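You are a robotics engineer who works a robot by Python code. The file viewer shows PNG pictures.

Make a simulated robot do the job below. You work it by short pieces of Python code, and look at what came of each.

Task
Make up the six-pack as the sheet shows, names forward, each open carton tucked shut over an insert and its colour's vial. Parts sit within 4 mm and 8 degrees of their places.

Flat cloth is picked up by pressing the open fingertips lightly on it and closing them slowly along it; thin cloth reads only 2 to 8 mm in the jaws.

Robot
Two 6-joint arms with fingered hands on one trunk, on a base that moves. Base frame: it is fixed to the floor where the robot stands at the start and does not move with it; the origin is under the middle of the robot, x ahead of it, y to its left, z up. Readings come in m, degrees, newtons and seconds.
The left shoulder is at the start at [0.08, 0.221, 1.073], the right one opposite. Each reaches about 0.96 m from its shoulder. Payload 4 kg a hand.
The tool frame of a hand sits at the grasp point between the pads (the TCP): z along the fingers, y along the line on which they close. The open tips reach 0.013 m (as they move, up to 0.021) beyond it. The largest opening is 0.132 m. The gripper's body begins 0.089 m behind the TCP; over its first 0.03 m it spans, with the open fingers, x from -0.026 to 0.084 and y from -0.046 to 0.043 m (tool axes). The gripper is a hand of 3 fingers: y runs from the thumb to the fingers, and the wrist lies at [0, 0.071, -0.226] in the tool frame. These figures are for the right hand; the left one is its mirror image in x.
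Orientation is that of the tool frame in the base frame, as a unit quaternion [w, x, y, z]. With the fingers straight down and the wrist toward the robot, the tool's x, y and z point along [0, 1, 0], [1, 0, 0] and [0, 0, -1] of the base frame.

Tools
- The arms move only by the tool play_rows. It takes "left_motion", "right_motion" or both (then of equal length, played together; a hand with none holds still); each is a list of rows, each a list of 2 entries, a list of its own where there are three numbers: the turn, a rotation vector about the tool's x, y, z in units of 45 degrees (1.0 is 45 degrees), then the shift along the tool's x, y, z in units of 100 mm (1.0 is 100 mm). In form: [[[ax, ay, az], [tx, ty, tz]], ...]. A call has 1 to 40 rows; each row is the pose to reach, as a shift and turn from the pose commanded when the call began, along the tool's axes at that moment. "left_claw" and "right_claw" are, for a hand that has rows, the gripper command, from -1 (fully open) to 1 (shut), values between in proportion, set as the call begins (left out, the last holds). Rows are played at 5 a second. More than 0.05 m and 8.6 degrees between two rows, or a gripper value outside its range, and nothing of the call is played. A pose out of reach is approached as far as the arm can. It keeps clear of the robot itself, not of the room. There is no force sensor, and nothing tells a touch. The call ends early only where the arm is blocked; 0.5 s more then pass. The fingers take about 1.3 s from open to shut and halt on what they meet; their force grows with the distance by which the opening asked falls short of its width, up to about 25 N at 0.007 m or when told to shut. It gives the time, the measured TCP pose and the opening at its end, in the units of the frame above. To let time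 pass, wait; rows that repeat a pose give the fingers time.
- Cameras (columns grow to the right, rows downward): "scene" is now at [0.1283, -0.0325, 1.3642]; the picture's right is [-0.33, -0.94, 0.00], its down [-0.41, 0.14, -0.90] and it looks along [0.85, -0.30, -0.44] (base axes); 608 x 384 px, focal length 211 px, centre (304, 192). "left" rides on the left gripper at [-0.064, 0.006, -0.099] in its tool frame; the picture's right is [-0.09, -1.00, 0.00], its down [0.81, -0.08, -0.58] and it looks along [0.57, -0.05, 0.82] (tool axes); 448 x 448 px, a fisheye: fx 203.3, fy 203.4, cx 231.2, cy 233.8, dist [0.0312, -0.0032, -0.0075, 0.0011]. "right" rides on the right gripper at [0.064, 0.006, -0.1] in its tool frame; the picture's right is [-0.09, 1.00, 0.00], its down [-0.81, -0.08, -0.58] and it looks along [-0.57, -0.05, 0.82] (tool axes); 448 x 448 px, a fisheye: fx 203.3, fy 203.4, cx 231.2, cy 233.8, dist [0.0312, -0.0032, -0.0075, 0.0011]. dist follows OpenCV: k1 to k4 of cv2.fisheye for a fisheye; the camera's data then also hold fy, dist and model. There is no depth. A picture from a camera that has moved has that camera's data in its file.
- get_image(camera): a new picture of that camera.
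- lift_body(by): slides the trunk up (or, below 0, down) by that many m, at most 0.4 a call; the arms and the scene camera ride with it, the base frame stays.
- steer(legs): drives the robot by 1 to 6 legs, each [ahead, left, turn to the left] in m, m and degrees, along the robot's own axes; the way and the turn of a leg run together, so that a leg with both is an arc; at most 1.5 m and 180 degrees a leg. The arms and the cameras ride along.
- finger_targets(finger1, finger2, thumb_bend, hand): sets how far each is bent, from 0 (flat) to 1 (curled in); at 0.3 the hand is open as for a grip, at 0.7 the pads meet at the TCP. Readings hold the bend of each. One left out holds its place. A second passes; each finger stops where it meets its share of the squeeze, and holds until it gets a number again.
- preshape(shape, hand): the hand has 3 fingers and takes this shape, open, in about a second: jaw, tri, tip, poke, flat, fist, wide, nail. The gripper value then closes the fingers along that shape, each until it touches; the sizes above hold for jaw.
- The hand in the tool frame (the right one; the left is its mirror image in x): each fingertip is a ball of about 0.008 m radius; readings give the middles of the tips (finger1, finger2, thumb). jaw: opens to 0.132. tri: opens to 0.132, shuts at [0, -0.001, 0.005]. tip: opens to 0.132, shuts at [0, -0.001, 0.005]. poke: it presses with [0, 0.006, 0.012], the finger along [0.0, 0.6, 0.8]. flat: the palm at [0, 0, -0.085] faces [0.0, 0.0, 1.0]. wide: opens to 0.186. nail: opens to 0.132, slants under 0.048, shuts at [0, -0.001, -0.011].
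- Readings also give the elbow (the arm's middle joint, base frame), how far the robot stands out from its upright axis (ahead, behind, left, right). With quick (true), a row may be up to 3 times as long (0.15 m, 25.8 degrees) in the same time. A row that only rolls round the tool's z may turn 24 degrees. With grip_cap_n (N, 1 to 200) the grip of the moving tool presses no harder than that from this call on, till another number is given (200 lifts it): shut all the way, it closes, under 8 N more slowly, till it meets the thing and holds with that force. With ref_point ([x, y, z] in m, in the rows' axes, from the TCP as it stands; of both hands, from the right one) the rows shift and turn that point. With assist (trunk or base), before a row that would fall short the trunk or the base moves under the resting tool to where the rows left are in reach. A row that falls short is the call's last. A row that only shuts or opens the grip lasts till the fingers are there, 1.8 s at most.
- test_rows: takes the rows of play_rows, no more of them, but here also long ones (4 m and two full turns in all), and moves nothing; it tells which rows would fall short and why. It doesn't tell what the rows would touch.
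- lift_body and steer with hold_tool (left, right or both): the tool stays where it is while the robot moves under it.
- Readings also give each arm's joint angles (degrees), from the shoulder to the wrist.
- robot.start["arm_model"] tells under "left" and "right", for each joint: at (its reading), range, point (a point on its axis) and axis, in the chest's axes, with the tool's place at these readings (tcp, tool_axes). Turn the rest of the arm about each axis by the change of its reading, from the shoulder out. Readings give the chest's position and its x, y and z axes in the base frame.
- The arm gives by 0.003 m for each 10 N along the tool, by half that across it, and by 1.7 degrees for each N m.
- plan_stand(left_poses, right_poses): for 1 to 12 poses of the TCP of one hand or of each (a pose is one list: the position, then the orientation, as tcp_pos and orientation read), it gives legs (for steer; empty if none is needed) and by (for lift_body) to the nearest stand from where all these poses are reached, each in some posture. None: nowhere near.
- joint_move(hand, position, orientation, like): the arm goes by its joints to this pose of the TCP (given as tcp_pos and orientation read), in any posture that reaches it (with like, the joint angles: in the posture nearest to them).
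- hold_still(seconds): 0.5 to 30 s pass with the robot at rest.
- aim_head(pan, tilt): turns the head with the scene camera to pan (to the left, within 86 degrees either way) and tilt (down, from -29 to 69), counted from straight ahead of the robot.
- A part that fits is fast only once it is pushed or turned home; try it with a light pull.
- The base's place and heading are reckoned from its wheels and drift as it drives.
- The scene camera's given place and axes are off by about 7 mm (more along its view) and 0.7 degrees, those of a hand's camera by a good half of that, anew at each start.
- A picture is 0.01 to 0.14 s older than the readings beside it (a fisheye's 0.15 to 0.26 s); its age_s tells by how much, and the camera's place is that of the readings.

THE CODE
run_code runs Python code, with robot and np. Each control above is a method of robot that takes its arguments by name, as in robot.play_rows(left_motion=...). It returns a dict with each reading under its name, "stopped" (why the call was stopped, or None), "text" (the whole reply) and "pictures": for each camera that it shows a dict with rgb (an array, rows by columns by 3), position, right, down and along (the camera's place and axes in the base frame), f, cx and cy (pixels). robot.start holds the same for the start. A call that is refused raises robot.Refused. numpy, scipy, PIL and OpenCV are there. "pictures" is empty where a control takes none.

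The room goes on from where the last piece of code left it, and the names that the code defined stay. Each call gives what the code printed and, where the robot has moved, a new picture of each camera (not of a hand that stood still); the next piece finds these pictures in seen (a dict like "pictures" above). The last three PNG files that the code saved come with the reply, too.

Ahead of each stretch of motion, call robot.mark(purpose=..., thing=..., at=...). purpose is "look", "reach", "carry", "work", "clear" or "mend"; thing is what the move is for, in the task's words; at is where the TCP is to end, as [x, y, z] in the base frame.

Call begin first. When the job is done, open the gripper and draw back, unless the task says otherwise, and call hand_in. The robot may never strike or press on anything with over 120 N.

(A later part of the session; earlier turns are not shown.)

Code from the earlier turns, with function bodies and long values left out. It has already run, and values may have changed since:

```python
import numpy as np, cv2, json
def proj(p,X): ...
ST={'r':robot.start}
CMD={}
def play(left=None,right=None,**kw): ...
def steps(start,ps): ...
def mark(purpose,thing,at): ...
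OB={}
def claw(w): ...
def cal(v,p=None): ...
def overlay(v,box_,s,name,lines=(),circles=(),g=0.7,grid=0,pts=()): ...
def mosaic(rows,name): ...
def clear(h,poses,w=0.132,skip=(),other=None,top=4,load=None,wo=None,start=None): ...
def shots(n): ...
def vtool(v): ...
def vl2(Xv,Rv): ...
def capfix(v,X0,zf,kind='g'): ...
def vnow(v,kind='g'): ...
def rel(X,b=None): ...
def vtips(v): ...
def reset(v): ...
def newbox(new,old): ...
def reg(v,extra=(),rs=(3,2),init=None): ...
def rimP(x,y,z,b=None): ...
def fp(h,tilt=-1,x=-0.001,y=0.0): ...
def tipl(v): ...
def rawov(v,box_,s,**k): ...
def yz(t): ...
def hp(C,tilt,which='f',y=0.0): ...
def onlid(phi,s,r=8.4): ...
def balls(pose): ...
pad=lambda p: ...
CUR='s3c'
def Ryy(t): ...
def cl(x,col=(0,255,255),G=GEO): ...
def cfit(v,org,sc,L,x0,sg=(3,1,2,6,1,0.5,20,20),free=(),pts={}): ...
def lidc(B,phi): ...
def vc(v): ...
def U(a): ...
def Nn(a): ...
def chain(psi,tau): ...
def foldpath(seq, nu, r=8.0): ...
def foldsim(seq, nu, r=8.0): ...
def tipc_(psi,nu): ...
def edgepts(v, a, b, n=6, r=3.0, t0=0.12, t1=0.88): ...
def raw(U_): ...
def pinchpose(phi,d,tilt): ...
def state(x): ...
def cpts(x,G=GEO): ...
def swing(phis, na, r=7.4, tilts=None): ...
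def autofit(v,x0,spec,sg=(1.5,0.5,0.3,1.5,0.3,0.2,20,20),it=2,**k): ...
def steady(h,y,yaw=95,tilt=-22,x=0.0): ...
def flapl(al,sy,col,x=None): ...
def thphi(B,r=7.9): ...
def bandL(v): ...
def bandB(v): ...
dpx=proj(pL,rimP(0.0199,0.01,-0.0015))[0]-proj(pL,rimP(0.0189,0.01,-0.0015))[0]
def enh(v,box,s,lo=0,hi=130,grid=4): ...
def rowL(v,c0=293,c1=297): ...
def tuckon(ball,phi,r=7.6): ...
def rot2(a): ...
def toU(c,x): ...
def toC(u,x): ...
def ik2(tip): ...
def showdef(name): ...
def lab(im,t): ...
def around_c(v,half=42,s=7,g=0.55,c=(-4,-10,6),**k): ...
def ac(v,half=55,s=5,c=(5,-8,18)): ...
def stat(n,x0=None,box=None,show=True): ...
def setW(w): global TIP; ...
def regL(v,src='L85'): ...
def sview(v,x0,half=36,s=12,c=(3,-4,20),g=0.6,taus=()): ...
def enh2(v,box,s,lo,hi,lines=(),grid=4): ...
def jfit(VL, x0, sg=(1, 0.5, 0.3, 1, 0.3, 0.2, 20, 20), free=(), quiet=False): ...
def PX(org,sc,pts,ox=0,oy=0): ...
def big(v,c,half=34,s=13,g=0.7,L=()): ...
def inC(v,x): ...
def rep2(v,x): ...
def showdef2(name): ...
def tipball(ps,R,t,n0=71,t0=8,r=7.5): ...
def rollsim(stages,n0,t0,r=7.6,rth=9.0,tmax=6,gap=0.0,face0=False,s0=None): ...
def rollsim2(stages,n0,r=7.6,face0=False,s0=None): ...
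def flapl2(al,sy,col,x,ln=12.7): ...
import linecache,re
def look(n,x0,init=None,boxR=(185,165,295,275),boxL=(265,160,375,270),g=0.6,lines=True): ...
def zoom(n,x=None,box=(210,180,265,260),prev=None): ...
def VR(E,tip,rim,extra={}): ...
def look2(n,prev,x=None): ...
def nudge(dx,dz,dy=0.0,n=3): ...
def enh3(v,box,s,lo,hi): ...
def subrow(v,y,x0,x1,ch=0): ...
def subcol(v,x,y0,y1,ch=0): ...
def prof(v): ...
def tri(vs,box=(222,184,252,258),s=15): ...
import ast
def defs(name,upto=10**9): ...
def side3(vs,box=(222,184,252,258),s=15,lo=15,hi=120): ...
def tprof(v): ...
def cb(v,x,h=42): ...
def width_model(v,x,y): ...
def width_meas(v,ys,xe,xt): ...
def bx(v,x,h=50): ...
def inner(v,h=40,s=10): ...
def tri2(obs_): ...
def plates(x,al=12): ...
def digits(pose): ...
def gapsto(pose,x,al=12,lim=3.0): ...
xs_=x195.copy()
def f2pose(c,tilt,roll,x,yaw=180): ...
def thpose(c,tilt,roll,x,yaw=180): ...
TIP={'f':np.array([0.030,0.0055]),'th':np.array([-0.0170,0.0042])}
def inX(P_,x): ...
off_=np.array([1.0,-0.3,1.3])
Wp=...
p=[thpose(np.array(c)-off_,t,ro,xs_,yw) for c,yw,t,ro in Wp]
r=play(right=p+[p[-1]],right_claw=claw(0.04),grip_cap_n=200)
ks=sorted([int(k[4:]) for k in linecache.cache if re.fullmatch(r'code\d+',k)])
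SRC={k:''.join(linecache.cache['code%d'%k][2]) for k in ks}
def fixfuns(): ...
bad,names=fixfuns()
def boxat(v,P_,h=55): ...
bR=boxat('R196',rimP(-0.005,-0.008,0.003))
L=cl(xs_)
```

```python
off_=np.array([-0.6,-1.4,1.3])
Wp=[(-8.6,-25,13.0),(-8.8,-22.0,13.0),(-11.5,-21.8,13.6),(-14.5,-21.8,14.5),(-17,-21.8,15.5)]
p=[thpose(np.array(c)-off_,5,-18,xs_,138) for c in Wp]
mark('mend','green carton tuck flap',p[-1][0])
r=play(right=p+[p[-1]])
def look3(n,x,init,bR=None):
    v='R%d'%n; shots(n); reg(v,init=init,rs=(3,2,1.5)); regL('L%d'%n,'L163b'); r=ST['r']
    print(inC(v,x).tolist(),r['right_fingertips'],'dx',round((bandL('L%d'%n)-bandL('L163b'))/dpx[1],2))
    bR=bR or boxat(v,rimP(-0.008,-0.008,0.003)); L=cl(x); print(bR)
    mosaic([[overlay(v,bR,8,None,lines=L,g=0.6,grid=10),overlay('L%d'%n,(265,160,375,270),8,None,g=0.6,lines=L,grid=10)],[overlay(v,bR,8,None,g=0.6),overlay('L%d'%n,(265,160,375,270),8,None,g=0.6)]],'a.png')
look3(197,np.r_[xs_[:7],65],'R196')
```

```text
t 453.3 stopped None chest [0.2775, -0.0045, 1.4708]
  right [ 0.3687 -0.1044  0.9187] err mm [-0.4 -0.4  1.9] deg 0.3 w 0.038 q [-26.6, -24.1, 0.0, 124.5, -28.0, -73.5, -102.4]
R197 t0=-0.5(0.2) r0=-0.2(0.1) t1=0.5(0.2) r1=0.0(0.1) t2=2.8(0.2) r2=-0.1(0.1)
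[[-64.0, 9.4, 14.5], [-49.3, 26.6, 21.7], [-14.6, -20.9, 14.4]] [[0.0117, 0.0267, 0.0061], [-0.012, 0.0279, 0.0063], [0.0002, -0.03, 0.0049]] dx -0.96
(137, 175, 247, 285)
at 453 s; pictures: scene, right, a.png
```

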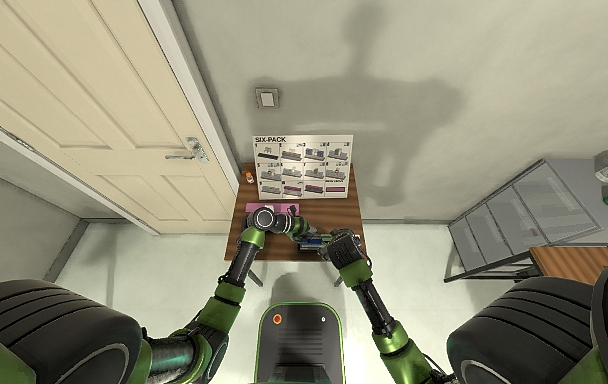

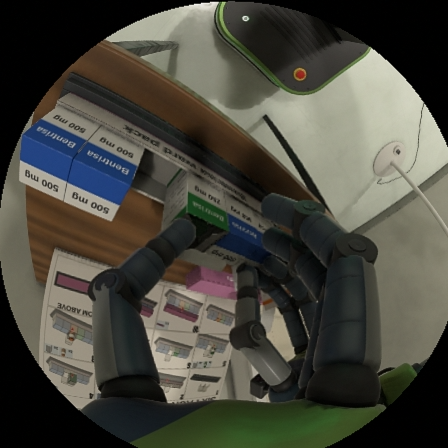

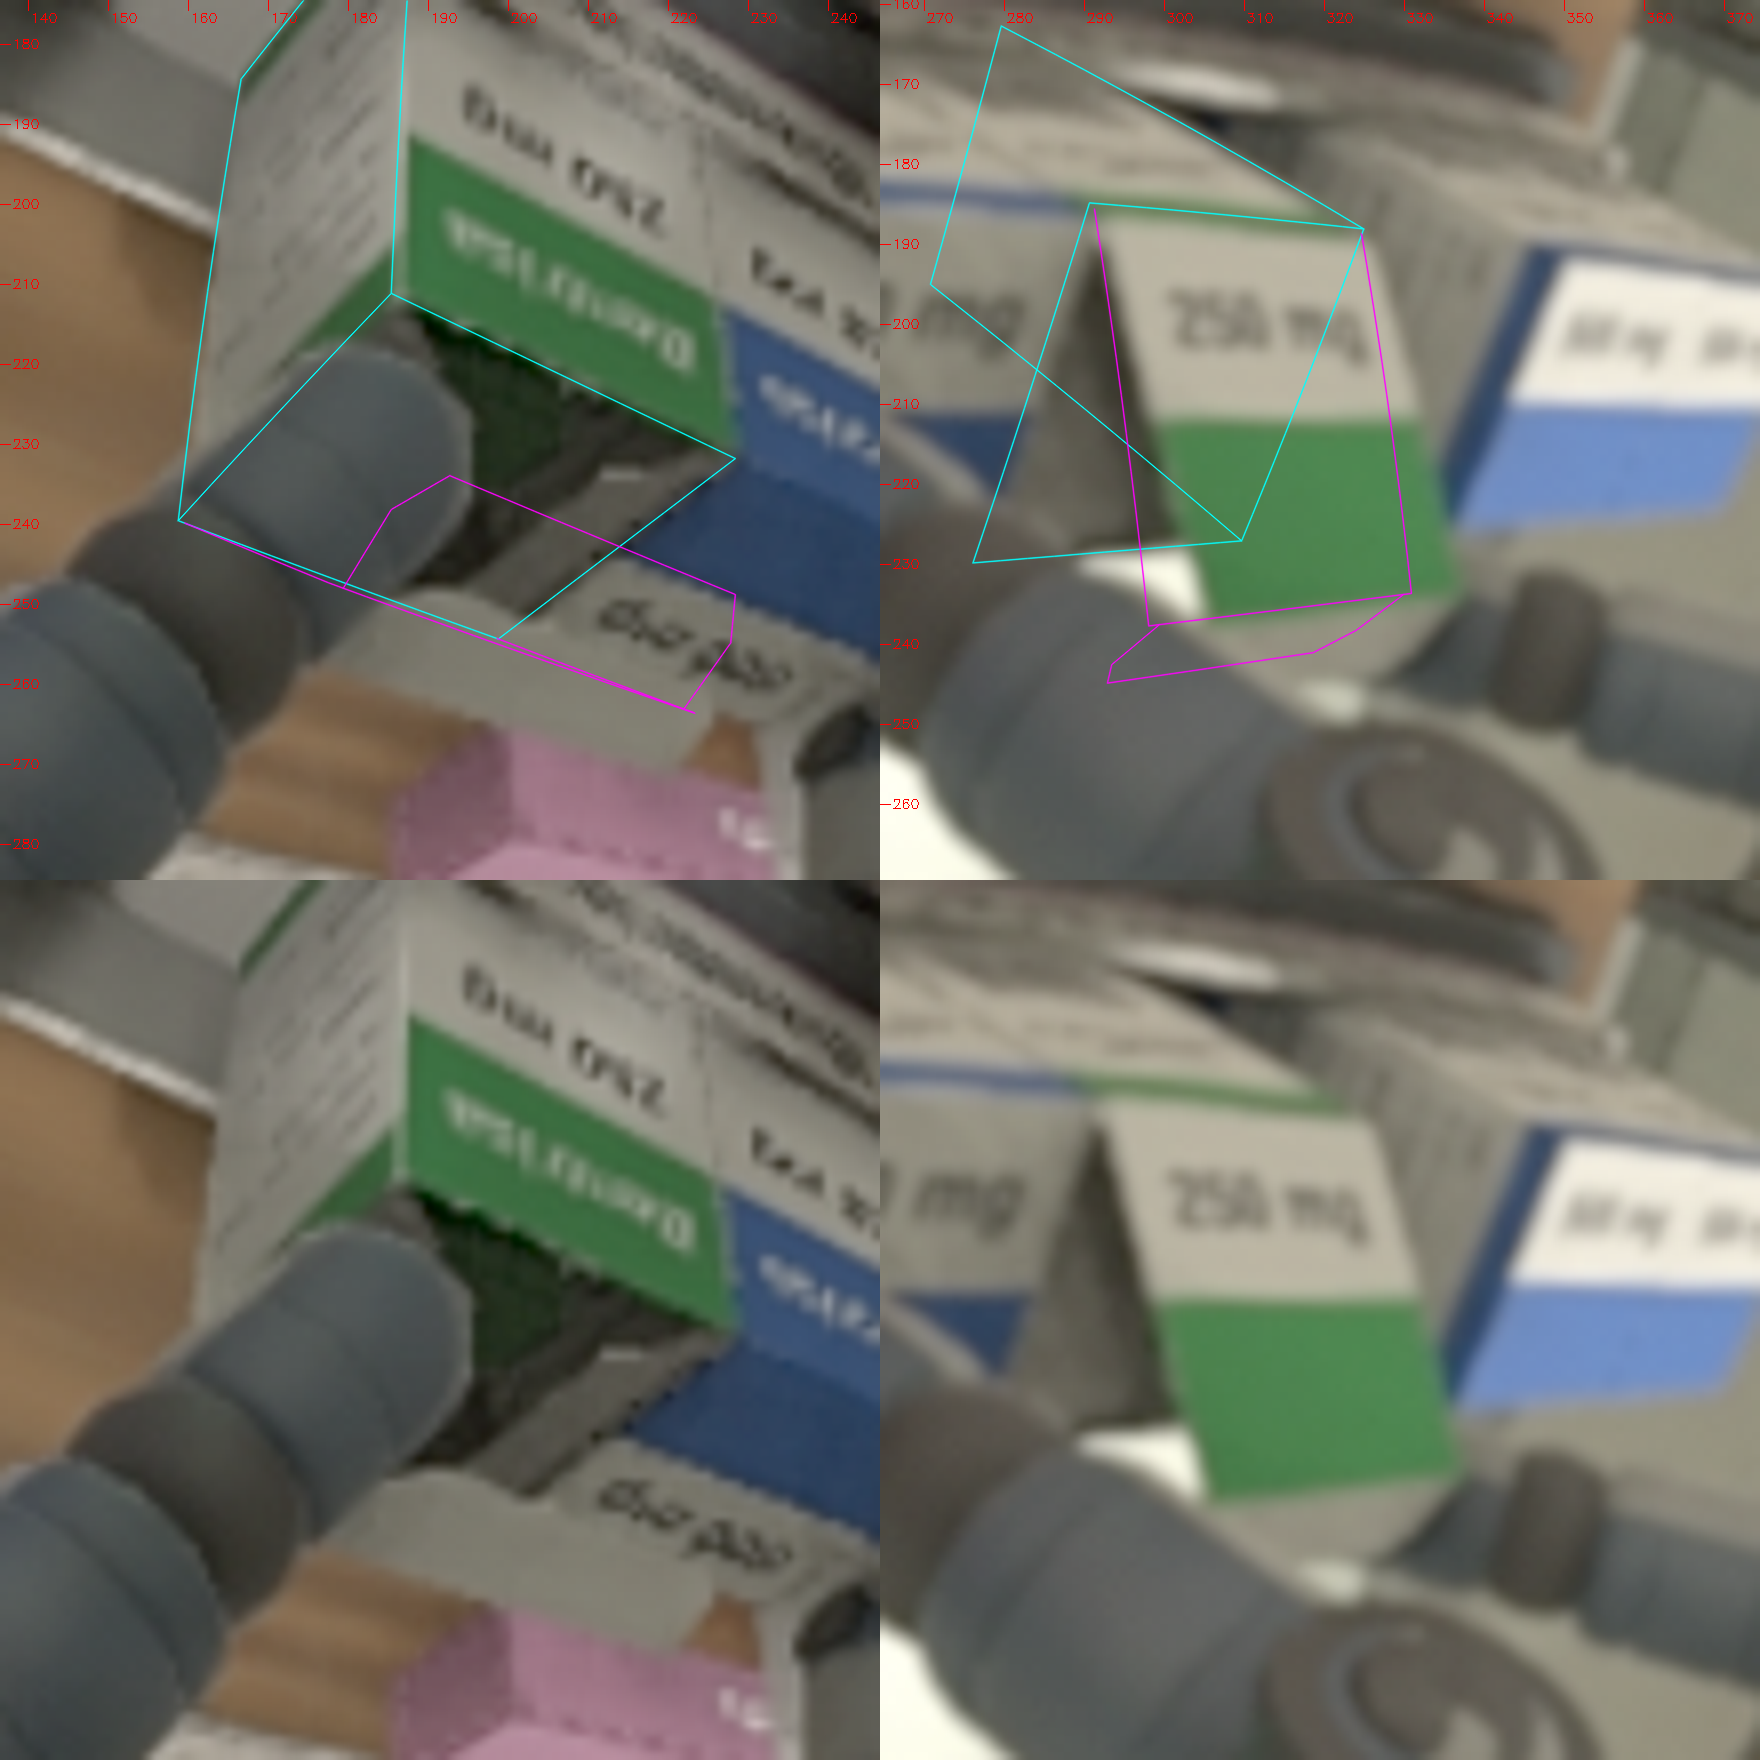

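```python
o=(137,175); ol=(265,160)
VL={'R197':{'FRT-FLT':PX(o,8,[(440,322),(580,388),(720,452)]),'BRT-FRT':PX(o,8,[(385,298),(350,335)]),'FRT-FRB':PX(o,8,[(402,250),(404,100)]),'eL-eR':PX(o,8,[(350,673),(500,722),(650,769)]),'tL-tR':PX(o,8,[(450,592),(520,617)]),'nL-mL':PX(o,8,[(686,760),(708,722)]),'nR-mR':PX(o,8,[(330,640),(370,608)])},
    'L197':{'eL-eR':PX(ol,8,[(1230,621),(1340,607),(1440,593)],880),'hL-eL':PX(ol,8,[(1112,270),(1160,425),(1203,590)],880),'hR-hL':PX(ol,8,[(1130,217),(1330,237)],880),'hR-eR':PX(ol,8,[(1380,270),(1418,420),(1450,540)],880),'tL-tR':PX(ol,8,[(1310,684),(1370,676)],880)}}
x197=jfit(VL,[-1.5,-3.2,1.5,0,0,0.3,50,55],sg=(1,1,0.7,0.7,0.5,0.5,20,30)); rep2('R197',x197)
L=cl(x197); bR=(137,175,247,285)
mosaic([[overlay('R197',bR,8,None,lines=L,g=0.6,circles=vc('R197')),overlay('L197',(265,160,375,270),8,None,g=0.6,lines=L)]],'a.png')
TIP['th']=np.array([-0.0282,0.0045]); print(gapsto(vtool('R197'),x197,lim=5))
```

```text
dx=-1.8(0.2) dy=-3.8(0.2) dz=2.1(0.2) pitch=0.0(0.6) yaw=-0.2(0.3) roll=0.4(0.3) phi=47.8(0.5) tau=58.7(1.7) {'R197:FRT-FRB': [1.0, 0.2]}
balls [[-63.7, 9.5, 13.6], [-49.1, 26.7, 20.8], [-14.2, -20.6, 13.8]] E [-6.2 27.6] tip [-17.8  25.3] psi 34.5 tipdist [np.float64(47.4), np.float64(31.6)] along/normal [[59.1, -2.8], [43.4, 1.5]] thumb n -15.1
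{'th-lid': np.float64(4.2), 'th-tuck': np.float64(3.0), 'thnail-rim': np.float64(2.8), 'thnail-flap': np.float64(3.6)}
at 453 s; pictures: a.png
```

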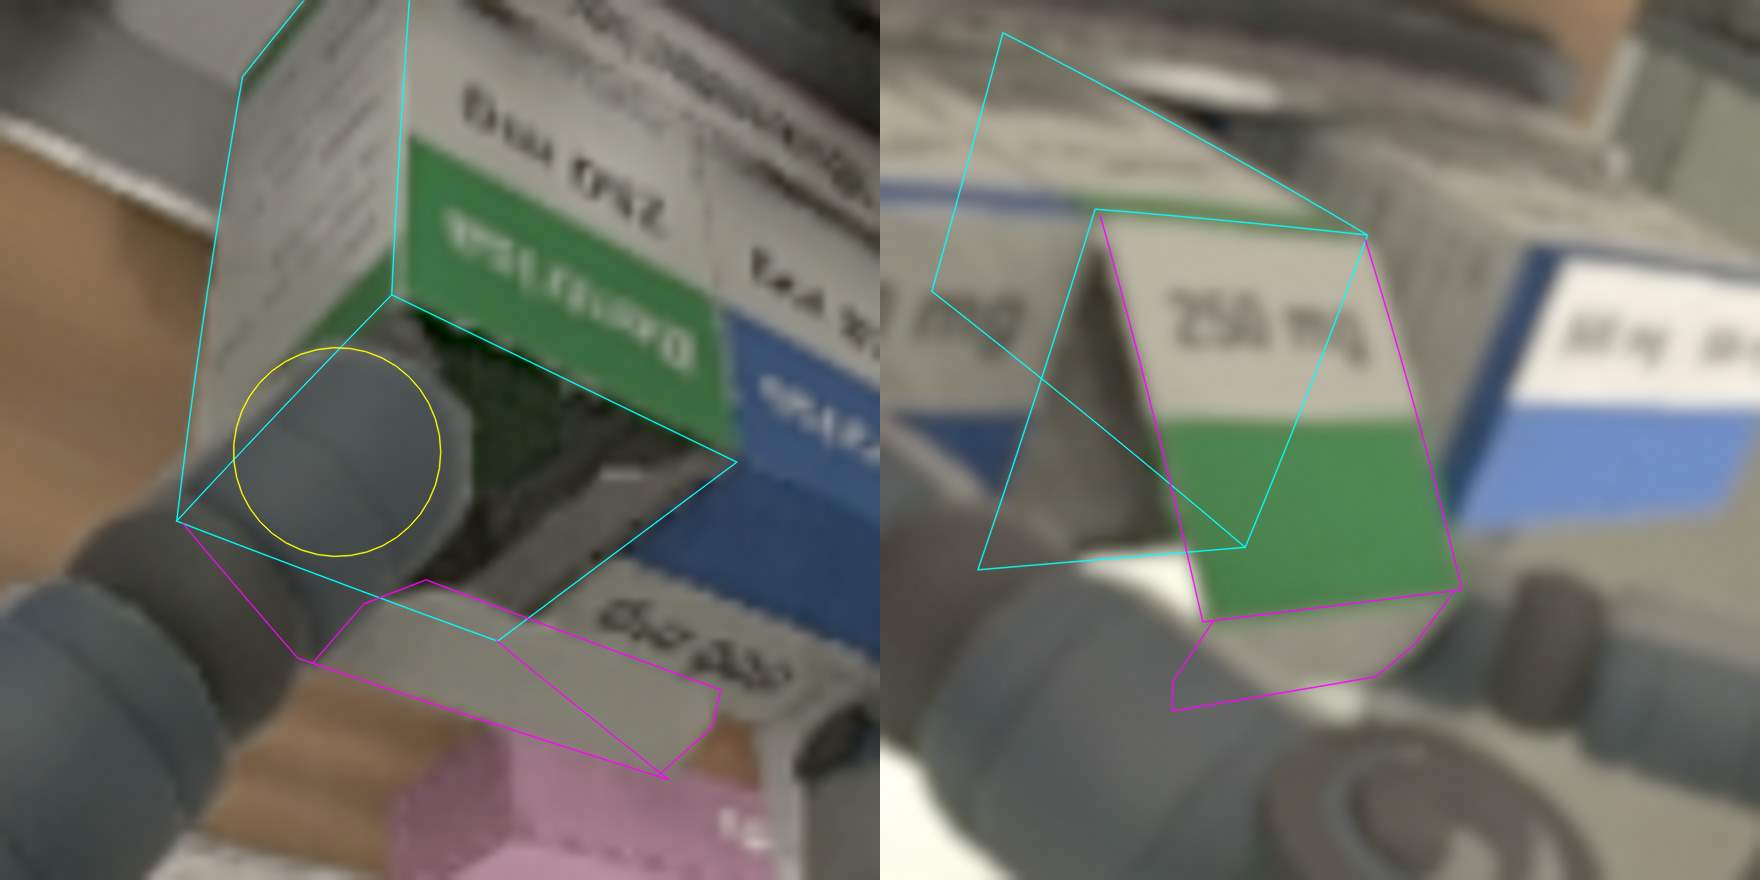

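```python
P,T=CMD['right']
p=[(P+np.array(d)/1000,T) for d in((0.5,-3,-0.3),(1,-7,0),(1.5,-10,1))]
mark('mend','green carton tuck flap',p[-1][0])
r=play(right=p+[p[-1]])
look3(198,x197,'R197')
```

```text
t 454.3 stopped None chest [0.2776, -0.0045, 1.4708]
  right [ 0.371  -0.1134  0.9184] err mm [0.4 0.6 0.6] deg 0.3 w 0.038 q [-24.1, -24.4, 0.0, 125.0, -26.8, -72.4, -104.8]
R198 t0=0.0(0.3) r0=-0.2(0.1) t1=1.0(0.3) r1=-0.1(0.1) t2=2.3(0.2) r2=-0.2(0.1)
[[-60.7, 1.0, 14.9], [-46.1, 18.3, 22.1], [-11.3, -29.1, 15.2]] [[0.0117, 0.0267, 0.0061], [-0.012, 0.0279, 0.0063], [0.0002, -0.03, 0.0049]] dx -0.96
(149, 176, 259, 286)
at 454 s; pictures: scene, right, a.png
```

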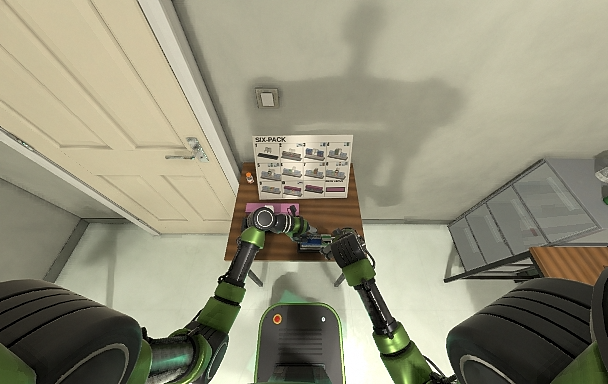

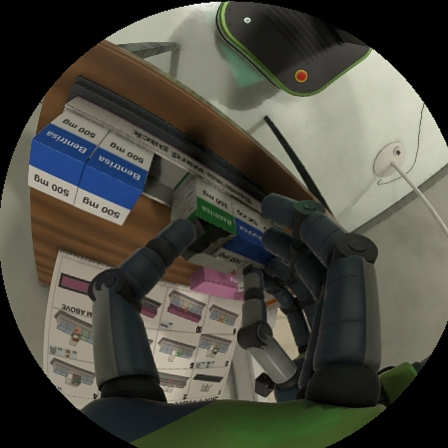

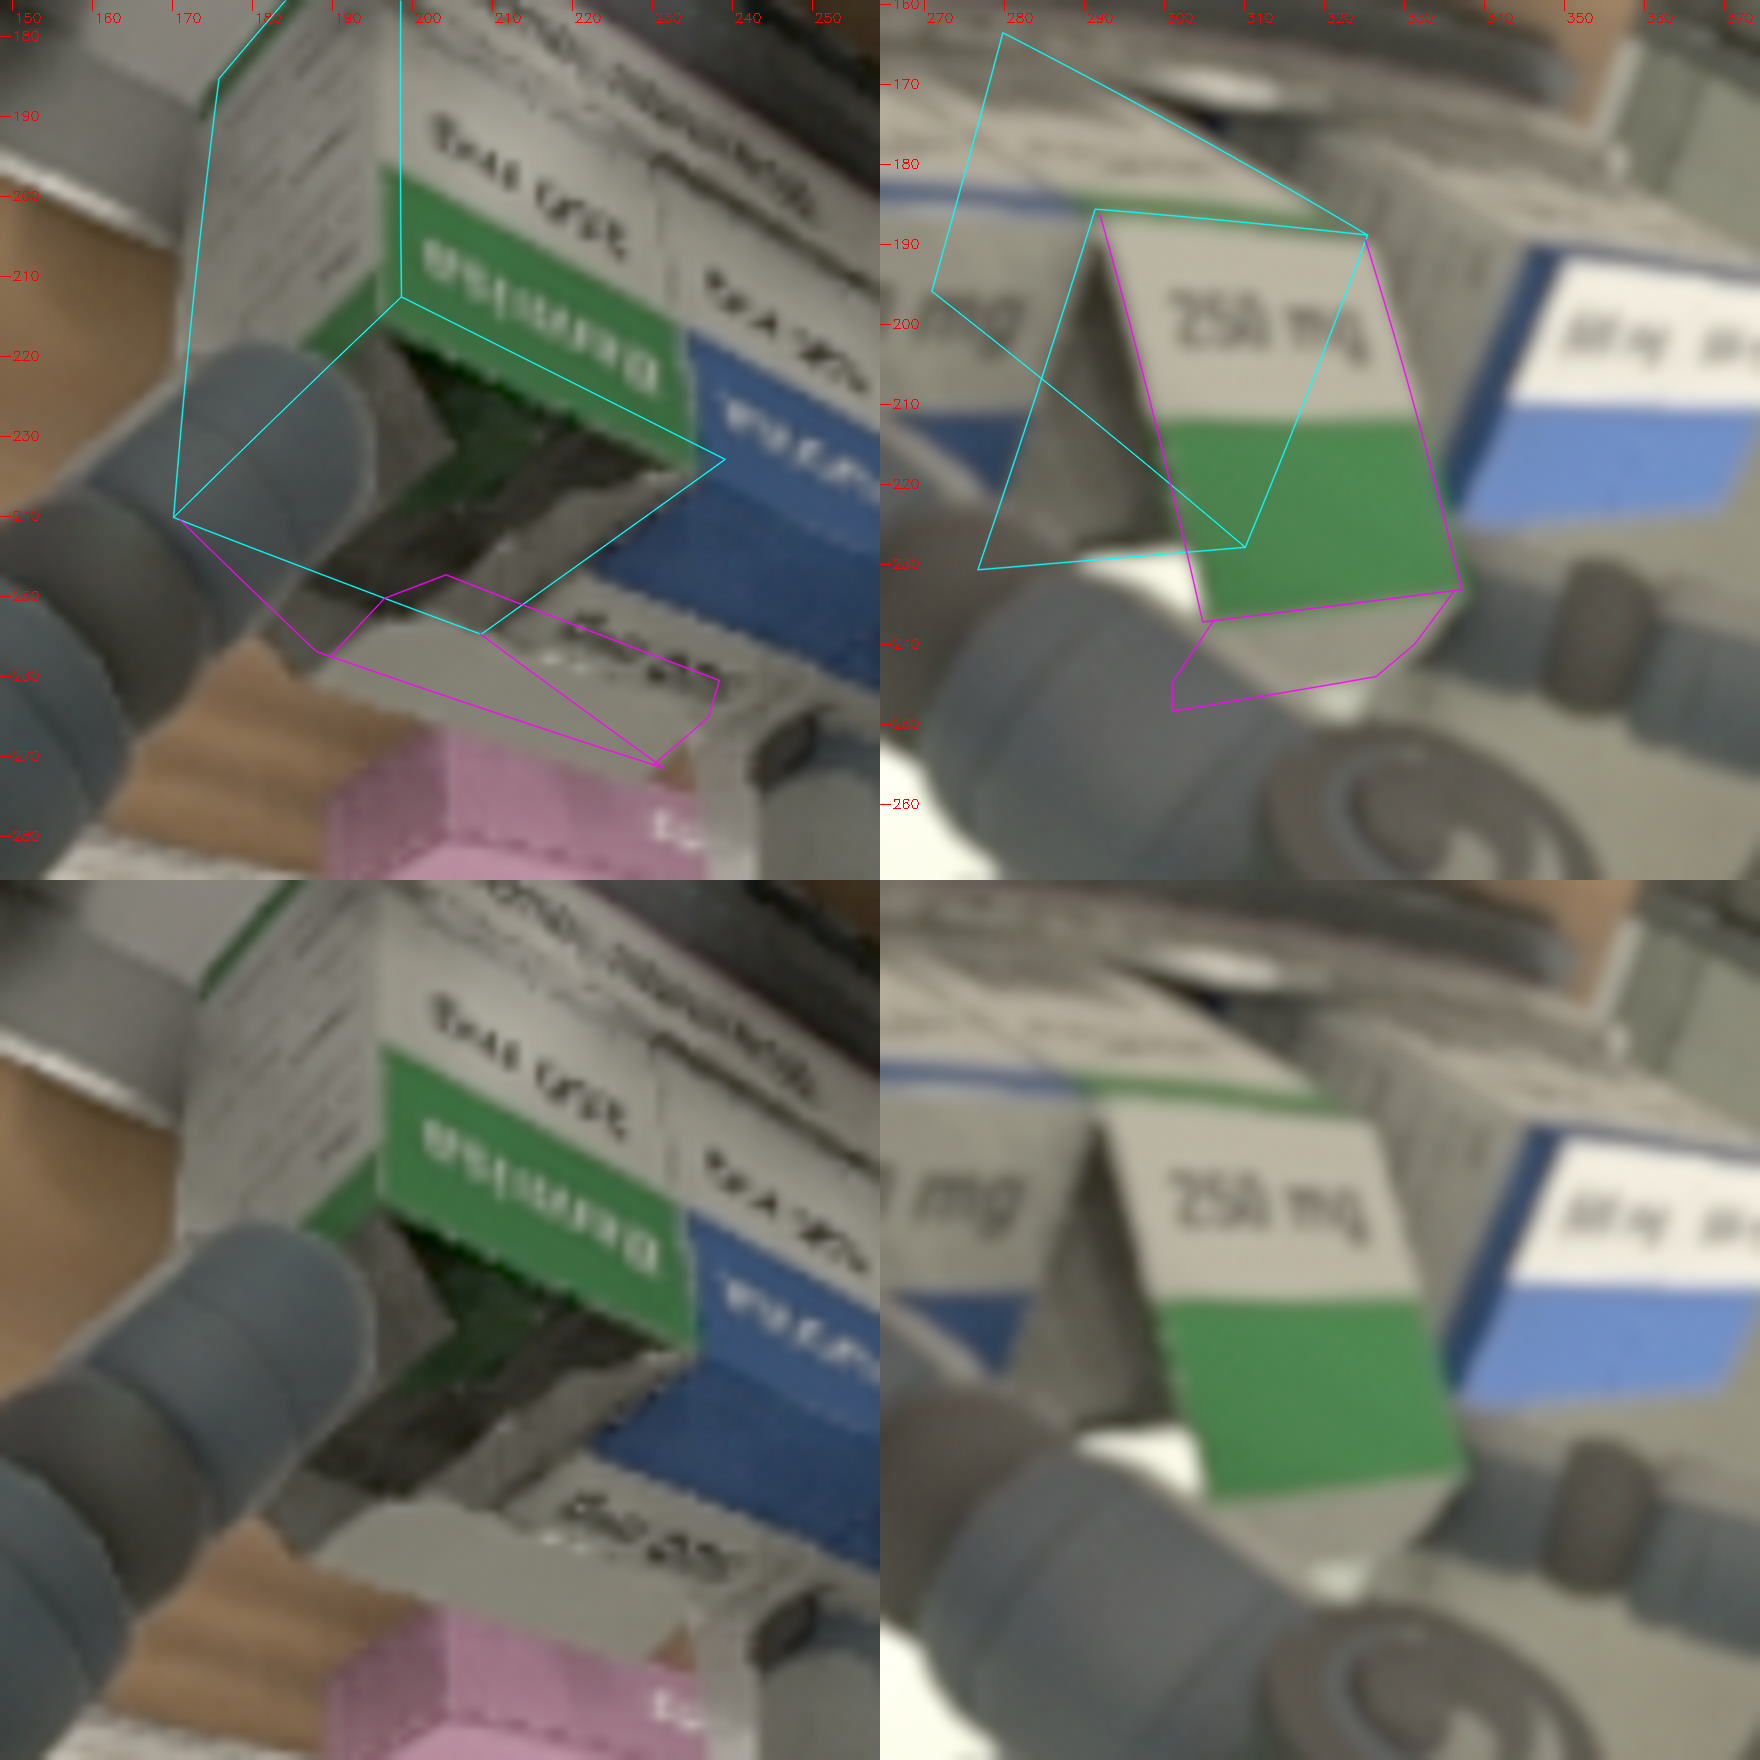

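```python
setW(0.04); xs_=np.r_[-1.6,-3.5,1.4,0,0,0.3,48.5,58]
print(inX(digits(CMD['right'])['th'][0][0],xs_))
Wp=[((-7,-34,20),143,4,-17),((-1,-33,28),150,3,-14),((7,-27,35),157,1,-11),((14,-17,39),164,0,-7.5),((18,-8,40),172,-2,-4),((19,-1,39),180,-3,0)]
p=[thpose(c,t,ro,xs_,yw) for c,yw,t,ro in Wp]
print([{k:float(v) for k,v in gapsto(q,xs_,lim=7).items()} for q in p])
clear('right',p,w=0.04,skip=[k for k in OB if k.startswith(CUR)],top=4)
mark('mend','green carton lid',p[-1][0])
r=play(right=p)
TIP={'f':np.array([0.0147,0.0055]),'th':np.array([-0.0160,0.0040])}
def woff(t): return np.array([np.interp(t,[-17,-5],[2.0,0.6]),0,np.interp(t,[-17,-5],[0.9,1.6])])
Wp=[((5,35),-3),((2.5,29.5),-4),((0.5,25),-5),((-0.5,22),-6.5)]
p2=[thpose(np.array([c[0],0,c[1]])-woff(t),t,0,xs_) for c,t in Wp]
for c,t in Wp:
    q=thpose((c[0],0,c[1]),t,0,xs_); f=inX(digits(q)['f1'][0][0],xs_); ph=min(48.5,thphi(c,8.8)); print(f,round(ph,1),{k:float(v) for k,v in gapsto(q,np.r_[xs_[:6],ph,58],lim=5).items()})
```

```text
[-14.8 -30.4  15.3]
[{}, {}, {}, {}, {}, {}]
right rows 6 step 0.010 8.9 margin 20 dq 10 | s5 24mm r0 th; OTHER 33mm r5 th/th; s2 33mm r0 f; s6 54mm r0 th
Traceback (most recent call last):
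  File "code388", line 8, in <module>
    r=play(right=p)
  File "code5", line 44, in play
    r=robot.play_rows(**a,**kw); ST['r']=r
Refused: row 5 steps farther than a row can; nothing moved
at 454 s; pictures: scene
```

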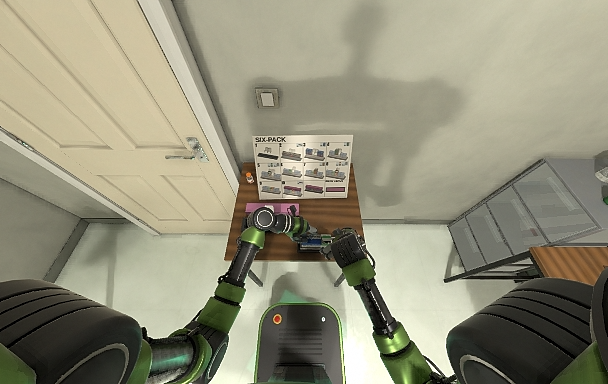

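```python
Wp=[((-8,-34,19),143,4,-17),((-3,-34,26),149,3,-14.5),((4,-30,33),155.5,2,-12),((11,-22,38),162,1,-9),((16,-14,40),168.5,-0.5,-6),((18.5,-6,40),175,-2,-3),((19,-1,39),180,-3,0)]
p=[thpose(c,t,ro,xs_,yw) for c,yw,t,ro in Wp]
print([{k:float(v) for k,v in gapsto(q,xs_,lim=7).items()} for q in p],steps(CMD['right'],p))
mark('mend','green carton lid',p[-1][0])
r=play(right=p)
TIP={'f':np.array([0.0147,0.0055]),'th':np.array([-0.0160,0.0040])}
def woff(t): return np.array([np.interp(t,[-17,-5],[2.0,0.6]),0,np.interp(t,[-17,-5],[0.9,1.6])])
Wp=[((5,35),-3),((2.5,29.5),-4),((0.5,25),-5),((-0.5,22),-6.5)]
p2=[thpose(np.array([c[0],0,c[1]])-woff(t),t,0,xs_) for c,t in Wp]
for c,t in Wp:
    q=thpose((c[0],0,c[1]),t,0,xs_); f=inX(digits(q)['f1'][0][0],xs_); ph=min(48.5,thphi(c,8.8)); print(f,round(ph,1),{k:float(v) for k,v in gapsto(q,np.r_[xs_[:6],ph,58],lim=5).items()})
look(199,xs_,'R163',boxR=(170,150,280,260))
```

```text
[{}, {}, {}, {}, {}, {}, {}] (np.float64(0.009089616401675943), np.float64(7.325134236376212))
t 456.0 stopped None chest [0.2778, -0.0045, 1.4708]
  right [ 0.3975 -0.1033  0.9397] err mm [ 0.1 -0.7  1.8] deg 0.2 w 0.038 q [-27.2, -17.6, 0.0, 123.8, -19.8, -67.7, -151.5]
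[-25.6 -12.   32. ] 48.5 {'f1-tuck': 3.1, 'f2-tuck': 3.0}
[-28.  -12.   25.9] 46.0 {'f1-tuck': 2.6, 'f2-tuck': 2.5, 'th-lid': 1.8, 'thnail-lid': 1.6, 'th-tuck': 2.9}
[-30.  -12.   20.9] 37.2 {'f1-tuck': 1.5, 'f2-tuck': 1.5, 'th-lid': 1.8, 'thnail-lid': 0.6, 'th-tuck': 4.5}
[-30.8 -12.   17.1] 31.0 {'f1-tuck': 1.0, 'f2-tuck': 0.9, 'th-lid': 1.8, 'thnail-lid': 0.0}
R199 t0=-2.5(0.3) r0=-0.4(0.1) t1=-1.4(0.3) r1=0.0(0.1) t2=1.6(0.2) r2=-0.2(0.1)
[[-34.3, -17.4, 34.8], [-35.4, 6.3, 34.7], [22.3, -6.2, 39.4]] [[0.0117, 0.0267, 0.0061], [-0.012, 0.0279, 0.0063], [0.0002, -0.03, 0.0049]] [0.58, 0.58, 0.58] dx -0.88
at 456 s; pictures: scene, right, a.png
```

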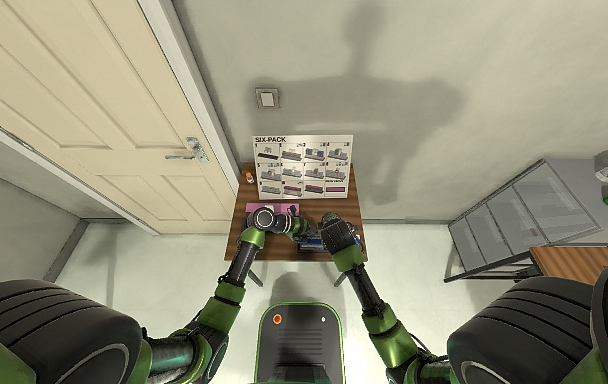

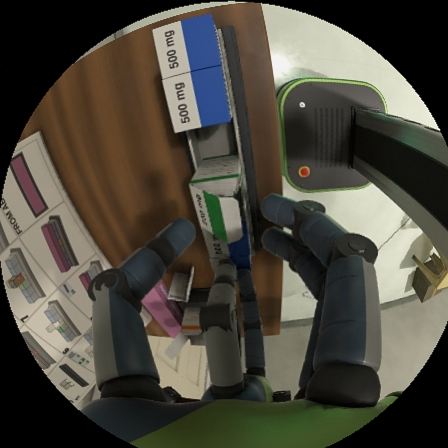

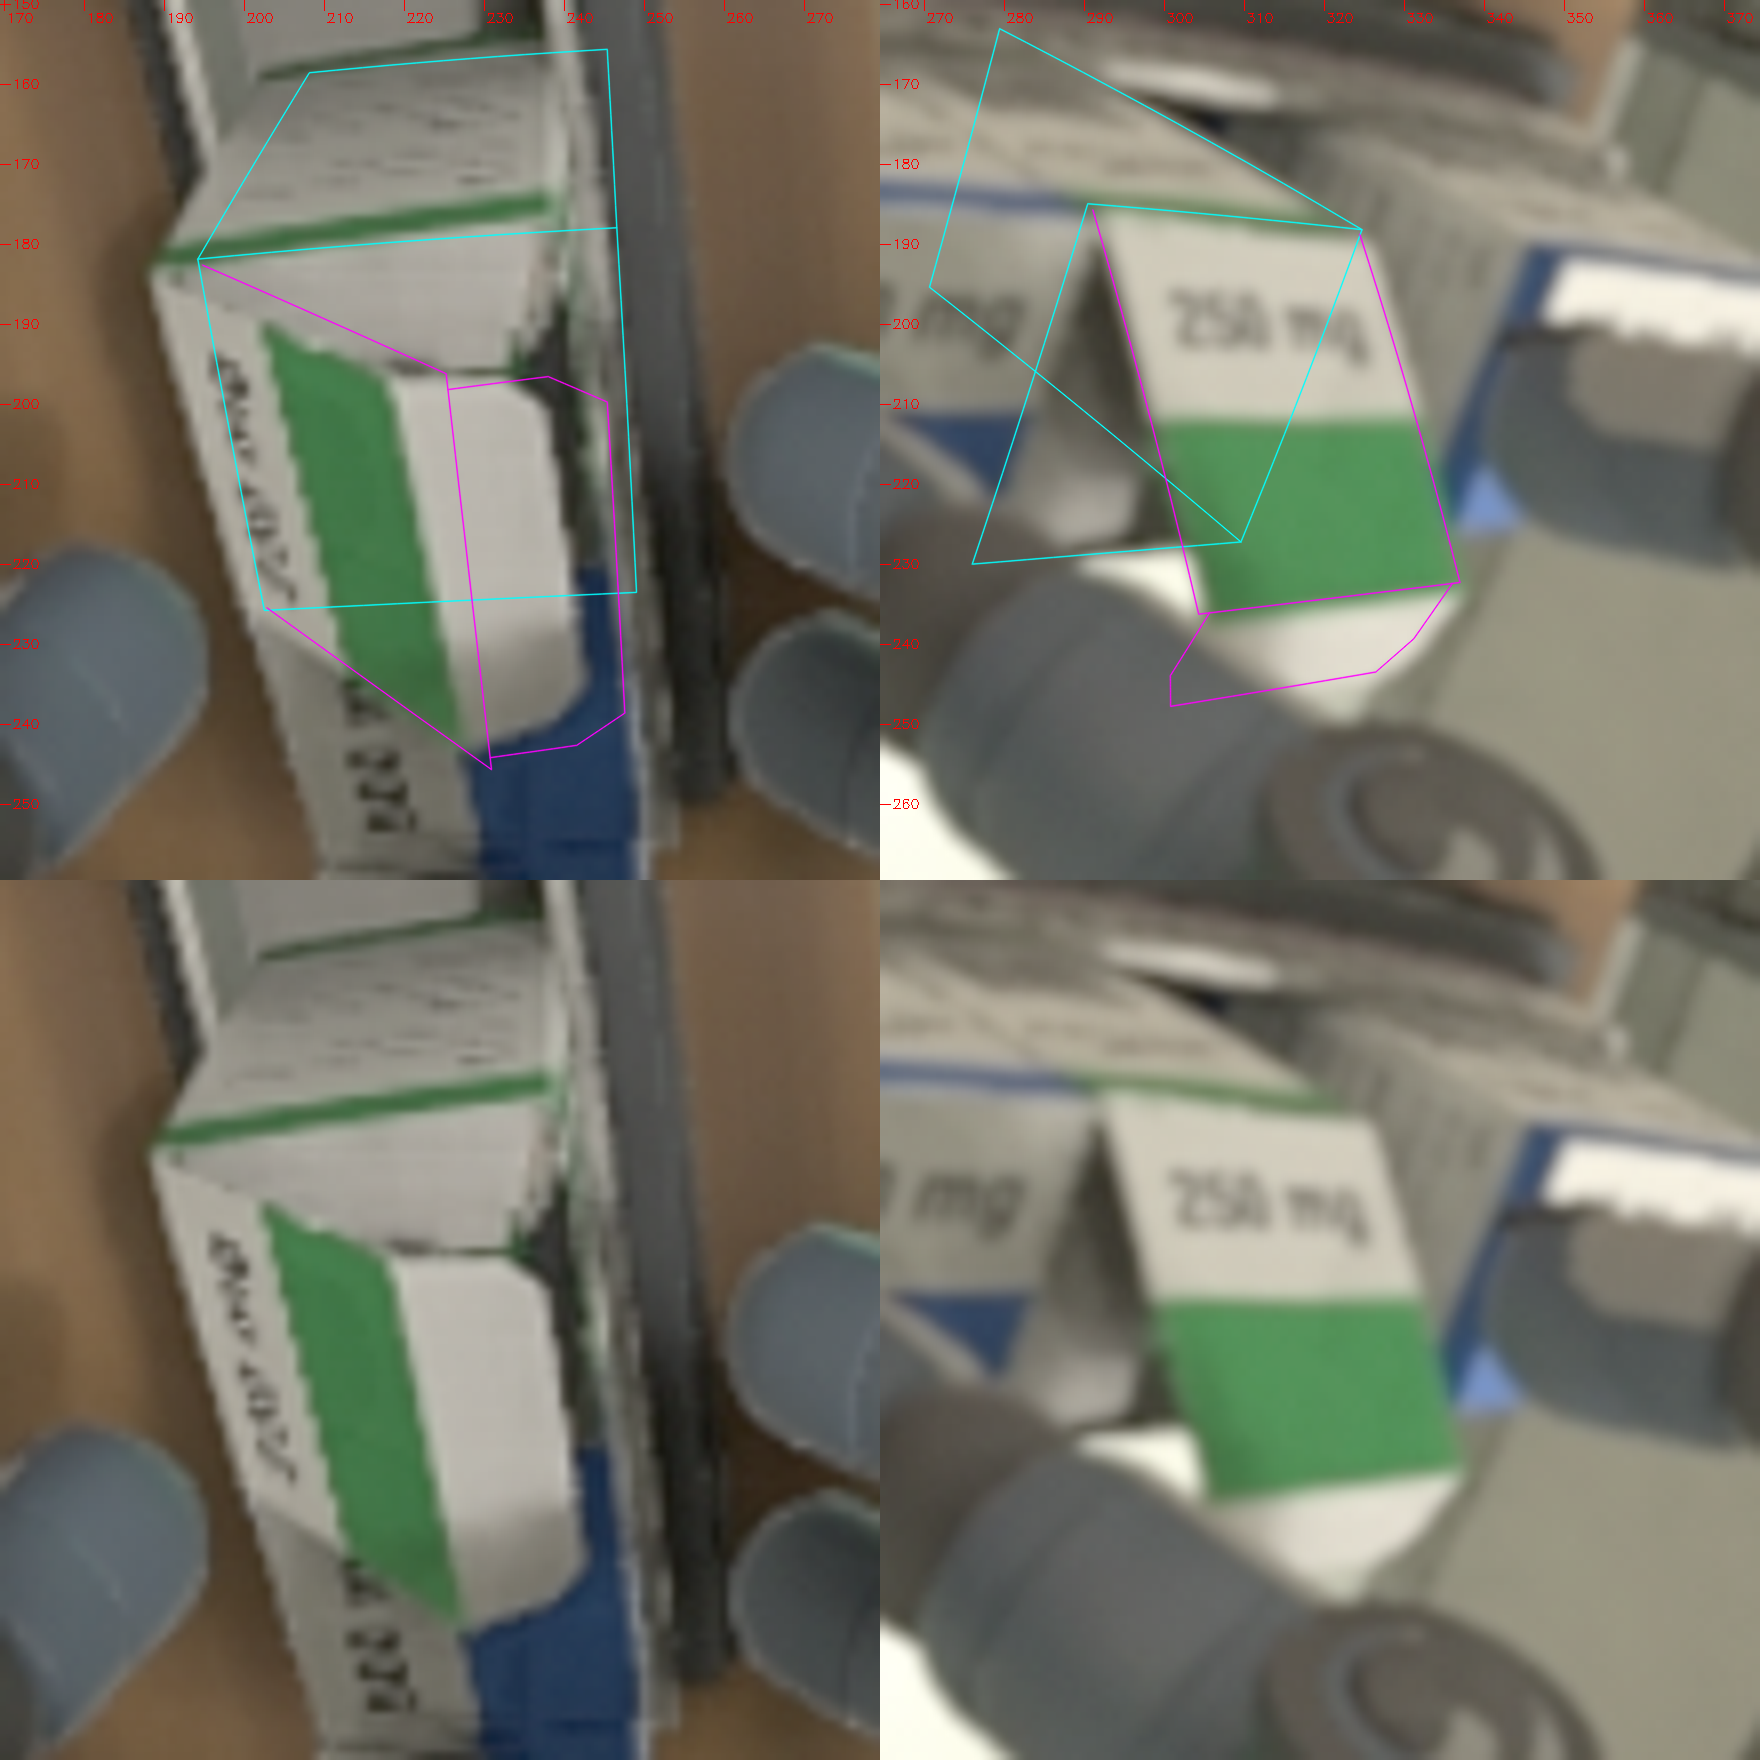

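```python
import linecache
SRC={int(k[4:]):''.join(v[2]) for k,v in linecache.cache.items() if k.startswith('code') and k[4:].isdigit()}
for nm in ['thpose','digits','inX','gapsto','setW','thphi','look','look2','look3','tprof','side3','nudge','cpts','cl','jfit','rep2','hp','play','grip','claw','trim','shots','shot']:
    try: showdef2(nm)
    except Exception as e: print(nm,'ERR',e)
```

```text
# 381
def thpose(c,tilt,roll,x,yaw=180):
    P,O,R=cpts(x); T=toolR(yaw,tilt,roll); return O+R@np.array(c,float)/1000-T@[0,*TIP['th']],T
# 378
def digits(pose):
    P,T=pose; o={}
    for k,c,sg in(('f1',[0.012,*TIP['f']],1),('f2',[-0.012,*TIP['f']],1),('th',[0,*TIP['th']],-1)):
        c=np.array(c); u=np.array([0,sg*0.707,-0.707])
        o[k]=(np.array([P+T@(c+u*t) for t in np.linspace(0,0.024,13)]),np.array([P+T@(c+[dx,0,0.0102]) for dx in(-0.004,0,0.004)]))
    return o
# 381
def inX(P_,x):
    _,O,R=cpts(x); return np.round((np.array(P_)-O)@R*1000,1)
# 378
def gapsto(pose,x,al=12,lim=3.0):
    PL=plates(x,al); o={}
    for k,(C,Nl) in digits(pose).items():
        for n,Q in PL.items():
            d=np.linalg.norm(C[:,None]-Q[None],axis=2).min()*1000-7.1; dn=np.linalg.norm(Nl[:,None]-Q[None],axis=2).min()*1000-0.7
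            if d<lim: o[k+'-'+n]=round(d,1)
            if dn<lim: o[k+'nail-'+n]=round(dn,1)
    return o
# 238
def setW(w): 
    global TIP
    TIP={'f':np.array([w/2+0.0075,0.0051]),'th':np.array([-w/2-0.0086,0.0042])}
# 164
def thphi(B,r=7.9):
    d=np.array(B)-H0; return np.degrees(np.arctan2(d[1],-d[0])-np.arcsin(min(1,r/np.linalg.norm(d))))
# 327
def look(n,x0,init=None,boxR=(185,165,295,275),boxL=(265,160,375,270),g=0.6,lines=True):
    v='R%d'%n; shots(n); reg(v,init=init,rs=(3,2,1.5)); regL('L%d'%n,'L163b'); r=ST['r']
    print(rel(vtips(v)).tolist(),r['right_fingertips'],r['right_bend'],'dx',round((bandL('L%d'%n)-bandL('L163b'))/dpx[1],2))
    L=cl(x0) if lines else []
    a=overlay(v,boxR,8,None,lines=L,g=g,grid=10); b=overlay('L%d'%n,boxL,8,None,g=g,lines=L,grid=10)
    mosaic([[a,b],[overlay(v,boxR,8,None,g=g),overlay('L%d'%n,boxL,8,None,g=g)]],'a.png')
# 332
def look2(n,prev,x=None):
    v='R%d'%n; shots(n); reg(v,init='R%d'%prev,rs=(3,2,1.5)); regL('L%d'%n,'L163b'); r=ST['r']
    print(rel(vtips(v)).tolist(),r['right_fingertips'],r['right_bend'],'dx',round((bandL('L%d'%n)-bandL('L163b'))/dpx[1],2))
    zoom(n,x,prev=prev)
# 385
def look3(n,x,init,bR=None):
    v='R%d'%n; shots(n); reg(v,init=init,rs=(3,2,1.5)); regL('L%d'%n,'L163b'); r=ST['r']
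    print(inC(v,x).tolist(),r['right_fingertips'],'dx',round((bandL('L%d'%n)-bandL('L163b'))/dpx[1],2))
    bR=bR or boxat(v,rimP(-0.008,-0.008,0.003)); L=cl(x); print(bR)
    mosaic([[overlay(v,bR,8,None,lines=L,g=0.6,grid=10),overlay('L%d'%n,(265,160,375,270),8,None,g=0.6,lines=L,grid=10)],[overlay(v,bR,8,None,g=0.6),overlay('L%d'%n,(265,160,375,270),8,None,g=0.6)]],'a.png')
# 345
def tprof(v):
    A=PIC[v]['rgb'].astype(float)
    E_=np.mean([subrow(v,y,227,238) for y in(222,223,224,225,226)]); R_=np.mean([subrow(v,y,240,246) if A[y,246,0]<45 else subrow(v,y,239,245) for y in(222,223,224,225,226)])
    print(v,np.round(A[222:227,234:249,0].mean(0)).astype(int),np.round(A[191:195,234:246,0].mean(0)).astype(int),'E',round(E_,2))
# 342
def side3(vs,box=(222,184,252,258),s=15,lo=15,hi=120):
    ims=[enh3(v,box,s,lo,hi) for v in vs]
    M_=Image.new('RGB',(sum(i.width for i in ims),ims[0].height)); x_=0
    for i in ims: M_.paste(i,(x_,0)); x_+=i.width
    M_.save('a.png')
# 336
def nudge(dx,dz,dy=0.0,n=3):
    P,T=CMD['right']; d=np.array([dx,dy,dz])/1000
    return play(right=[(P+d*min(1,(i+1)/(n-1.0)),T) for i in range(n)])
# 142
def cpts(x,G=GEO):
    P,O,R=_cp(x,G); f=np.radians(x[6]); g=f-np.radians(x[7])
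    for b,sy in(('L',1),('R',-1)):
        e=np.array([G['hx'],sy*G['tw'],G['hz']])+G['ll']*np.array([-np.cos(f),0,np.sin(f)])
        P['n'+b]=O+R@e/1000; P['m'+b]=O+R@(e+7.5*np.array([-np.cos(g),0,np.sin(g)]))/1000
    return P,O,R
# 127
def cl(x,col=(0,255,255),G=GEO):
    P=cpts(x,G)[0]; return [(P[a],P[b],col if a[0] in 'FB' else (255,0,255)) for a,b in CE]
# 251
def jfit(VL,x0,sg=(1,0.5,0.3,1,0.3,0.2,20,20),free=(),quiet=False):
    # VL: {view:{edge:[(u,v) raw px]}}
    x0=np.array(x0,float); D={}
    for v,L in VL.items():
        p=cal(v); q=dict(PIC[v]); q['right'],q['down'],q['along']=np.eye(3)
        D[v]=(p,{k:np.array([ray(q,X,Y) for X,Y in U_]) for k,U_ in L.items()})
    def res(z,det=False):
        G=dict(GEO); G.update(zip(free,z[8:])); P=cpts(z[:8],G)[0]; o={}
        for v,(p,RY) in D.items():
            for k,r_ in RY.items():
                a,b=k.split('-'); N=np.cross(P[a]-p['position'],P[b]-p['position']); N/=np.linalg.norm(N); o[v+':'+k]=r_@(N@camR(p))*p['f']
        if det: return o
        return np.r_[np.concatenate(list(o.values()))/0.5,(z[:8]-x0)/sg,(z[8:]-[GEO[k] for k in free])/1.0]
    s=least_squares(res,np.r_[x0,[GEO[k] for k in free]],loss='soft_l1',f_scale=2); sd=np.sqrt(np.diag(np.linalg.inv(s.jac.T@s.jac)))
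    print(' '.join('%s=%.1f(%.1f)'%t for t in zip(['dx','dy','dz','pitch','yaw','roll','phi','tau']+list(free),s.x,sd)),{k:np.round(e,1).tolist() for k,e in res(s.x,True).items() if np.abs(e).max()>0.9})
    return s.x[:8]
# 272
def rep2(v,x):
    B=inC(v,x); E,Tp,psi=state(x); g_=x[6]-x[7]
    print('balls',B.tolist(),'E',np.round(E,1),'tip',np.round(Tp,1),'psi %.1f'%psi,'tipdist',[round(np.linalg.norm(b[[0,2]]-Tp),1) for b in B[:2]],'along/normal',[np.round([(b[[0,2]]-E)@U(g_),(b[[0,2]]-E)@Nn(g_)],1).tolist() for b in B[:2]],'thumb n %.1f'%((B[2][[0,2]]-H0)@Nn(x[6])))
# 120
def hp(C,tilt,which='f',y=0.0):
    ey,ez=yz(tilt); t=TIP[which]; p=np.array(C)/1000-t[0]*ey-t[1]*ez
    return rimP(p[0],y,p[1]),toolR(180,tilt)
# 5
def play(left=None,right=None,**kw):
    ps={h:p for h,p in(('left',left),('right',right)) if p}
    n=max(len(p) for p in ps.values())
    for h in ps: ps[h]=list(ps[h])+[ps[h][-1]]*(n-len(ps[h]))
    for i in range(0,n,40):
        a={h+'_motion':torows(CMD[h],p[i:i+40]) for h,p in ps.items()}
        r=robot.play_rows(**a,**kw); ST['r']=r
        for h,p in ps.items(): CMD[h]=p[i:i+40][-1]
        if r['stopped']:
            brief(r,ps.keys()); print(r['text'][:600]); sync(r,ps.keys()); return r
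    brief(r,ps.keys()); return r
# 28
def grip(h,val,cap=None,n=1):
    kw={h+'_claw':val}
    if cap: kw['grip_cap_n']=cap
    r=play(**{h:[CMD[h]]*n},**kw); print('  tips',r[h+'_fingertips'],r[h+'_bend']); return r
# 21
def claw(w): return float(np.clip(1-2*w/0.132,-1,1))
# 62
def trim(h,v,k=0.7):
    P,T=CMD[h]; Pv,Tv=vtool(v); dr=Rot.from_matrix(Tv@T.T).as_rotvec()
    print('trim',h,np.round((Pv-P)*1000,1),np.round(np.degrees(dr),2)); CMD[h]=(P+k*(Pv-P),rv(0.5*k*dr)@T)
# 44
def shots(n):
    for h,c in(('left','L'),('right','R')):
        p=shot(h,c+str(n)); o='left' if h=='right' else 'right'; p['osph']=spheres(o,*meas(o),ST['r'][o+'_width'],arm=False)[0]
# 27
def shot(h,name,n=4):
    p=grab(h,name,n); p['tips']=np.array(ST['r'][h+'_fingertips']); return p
at 456 s; pictures: none, as the robot has not moved
```

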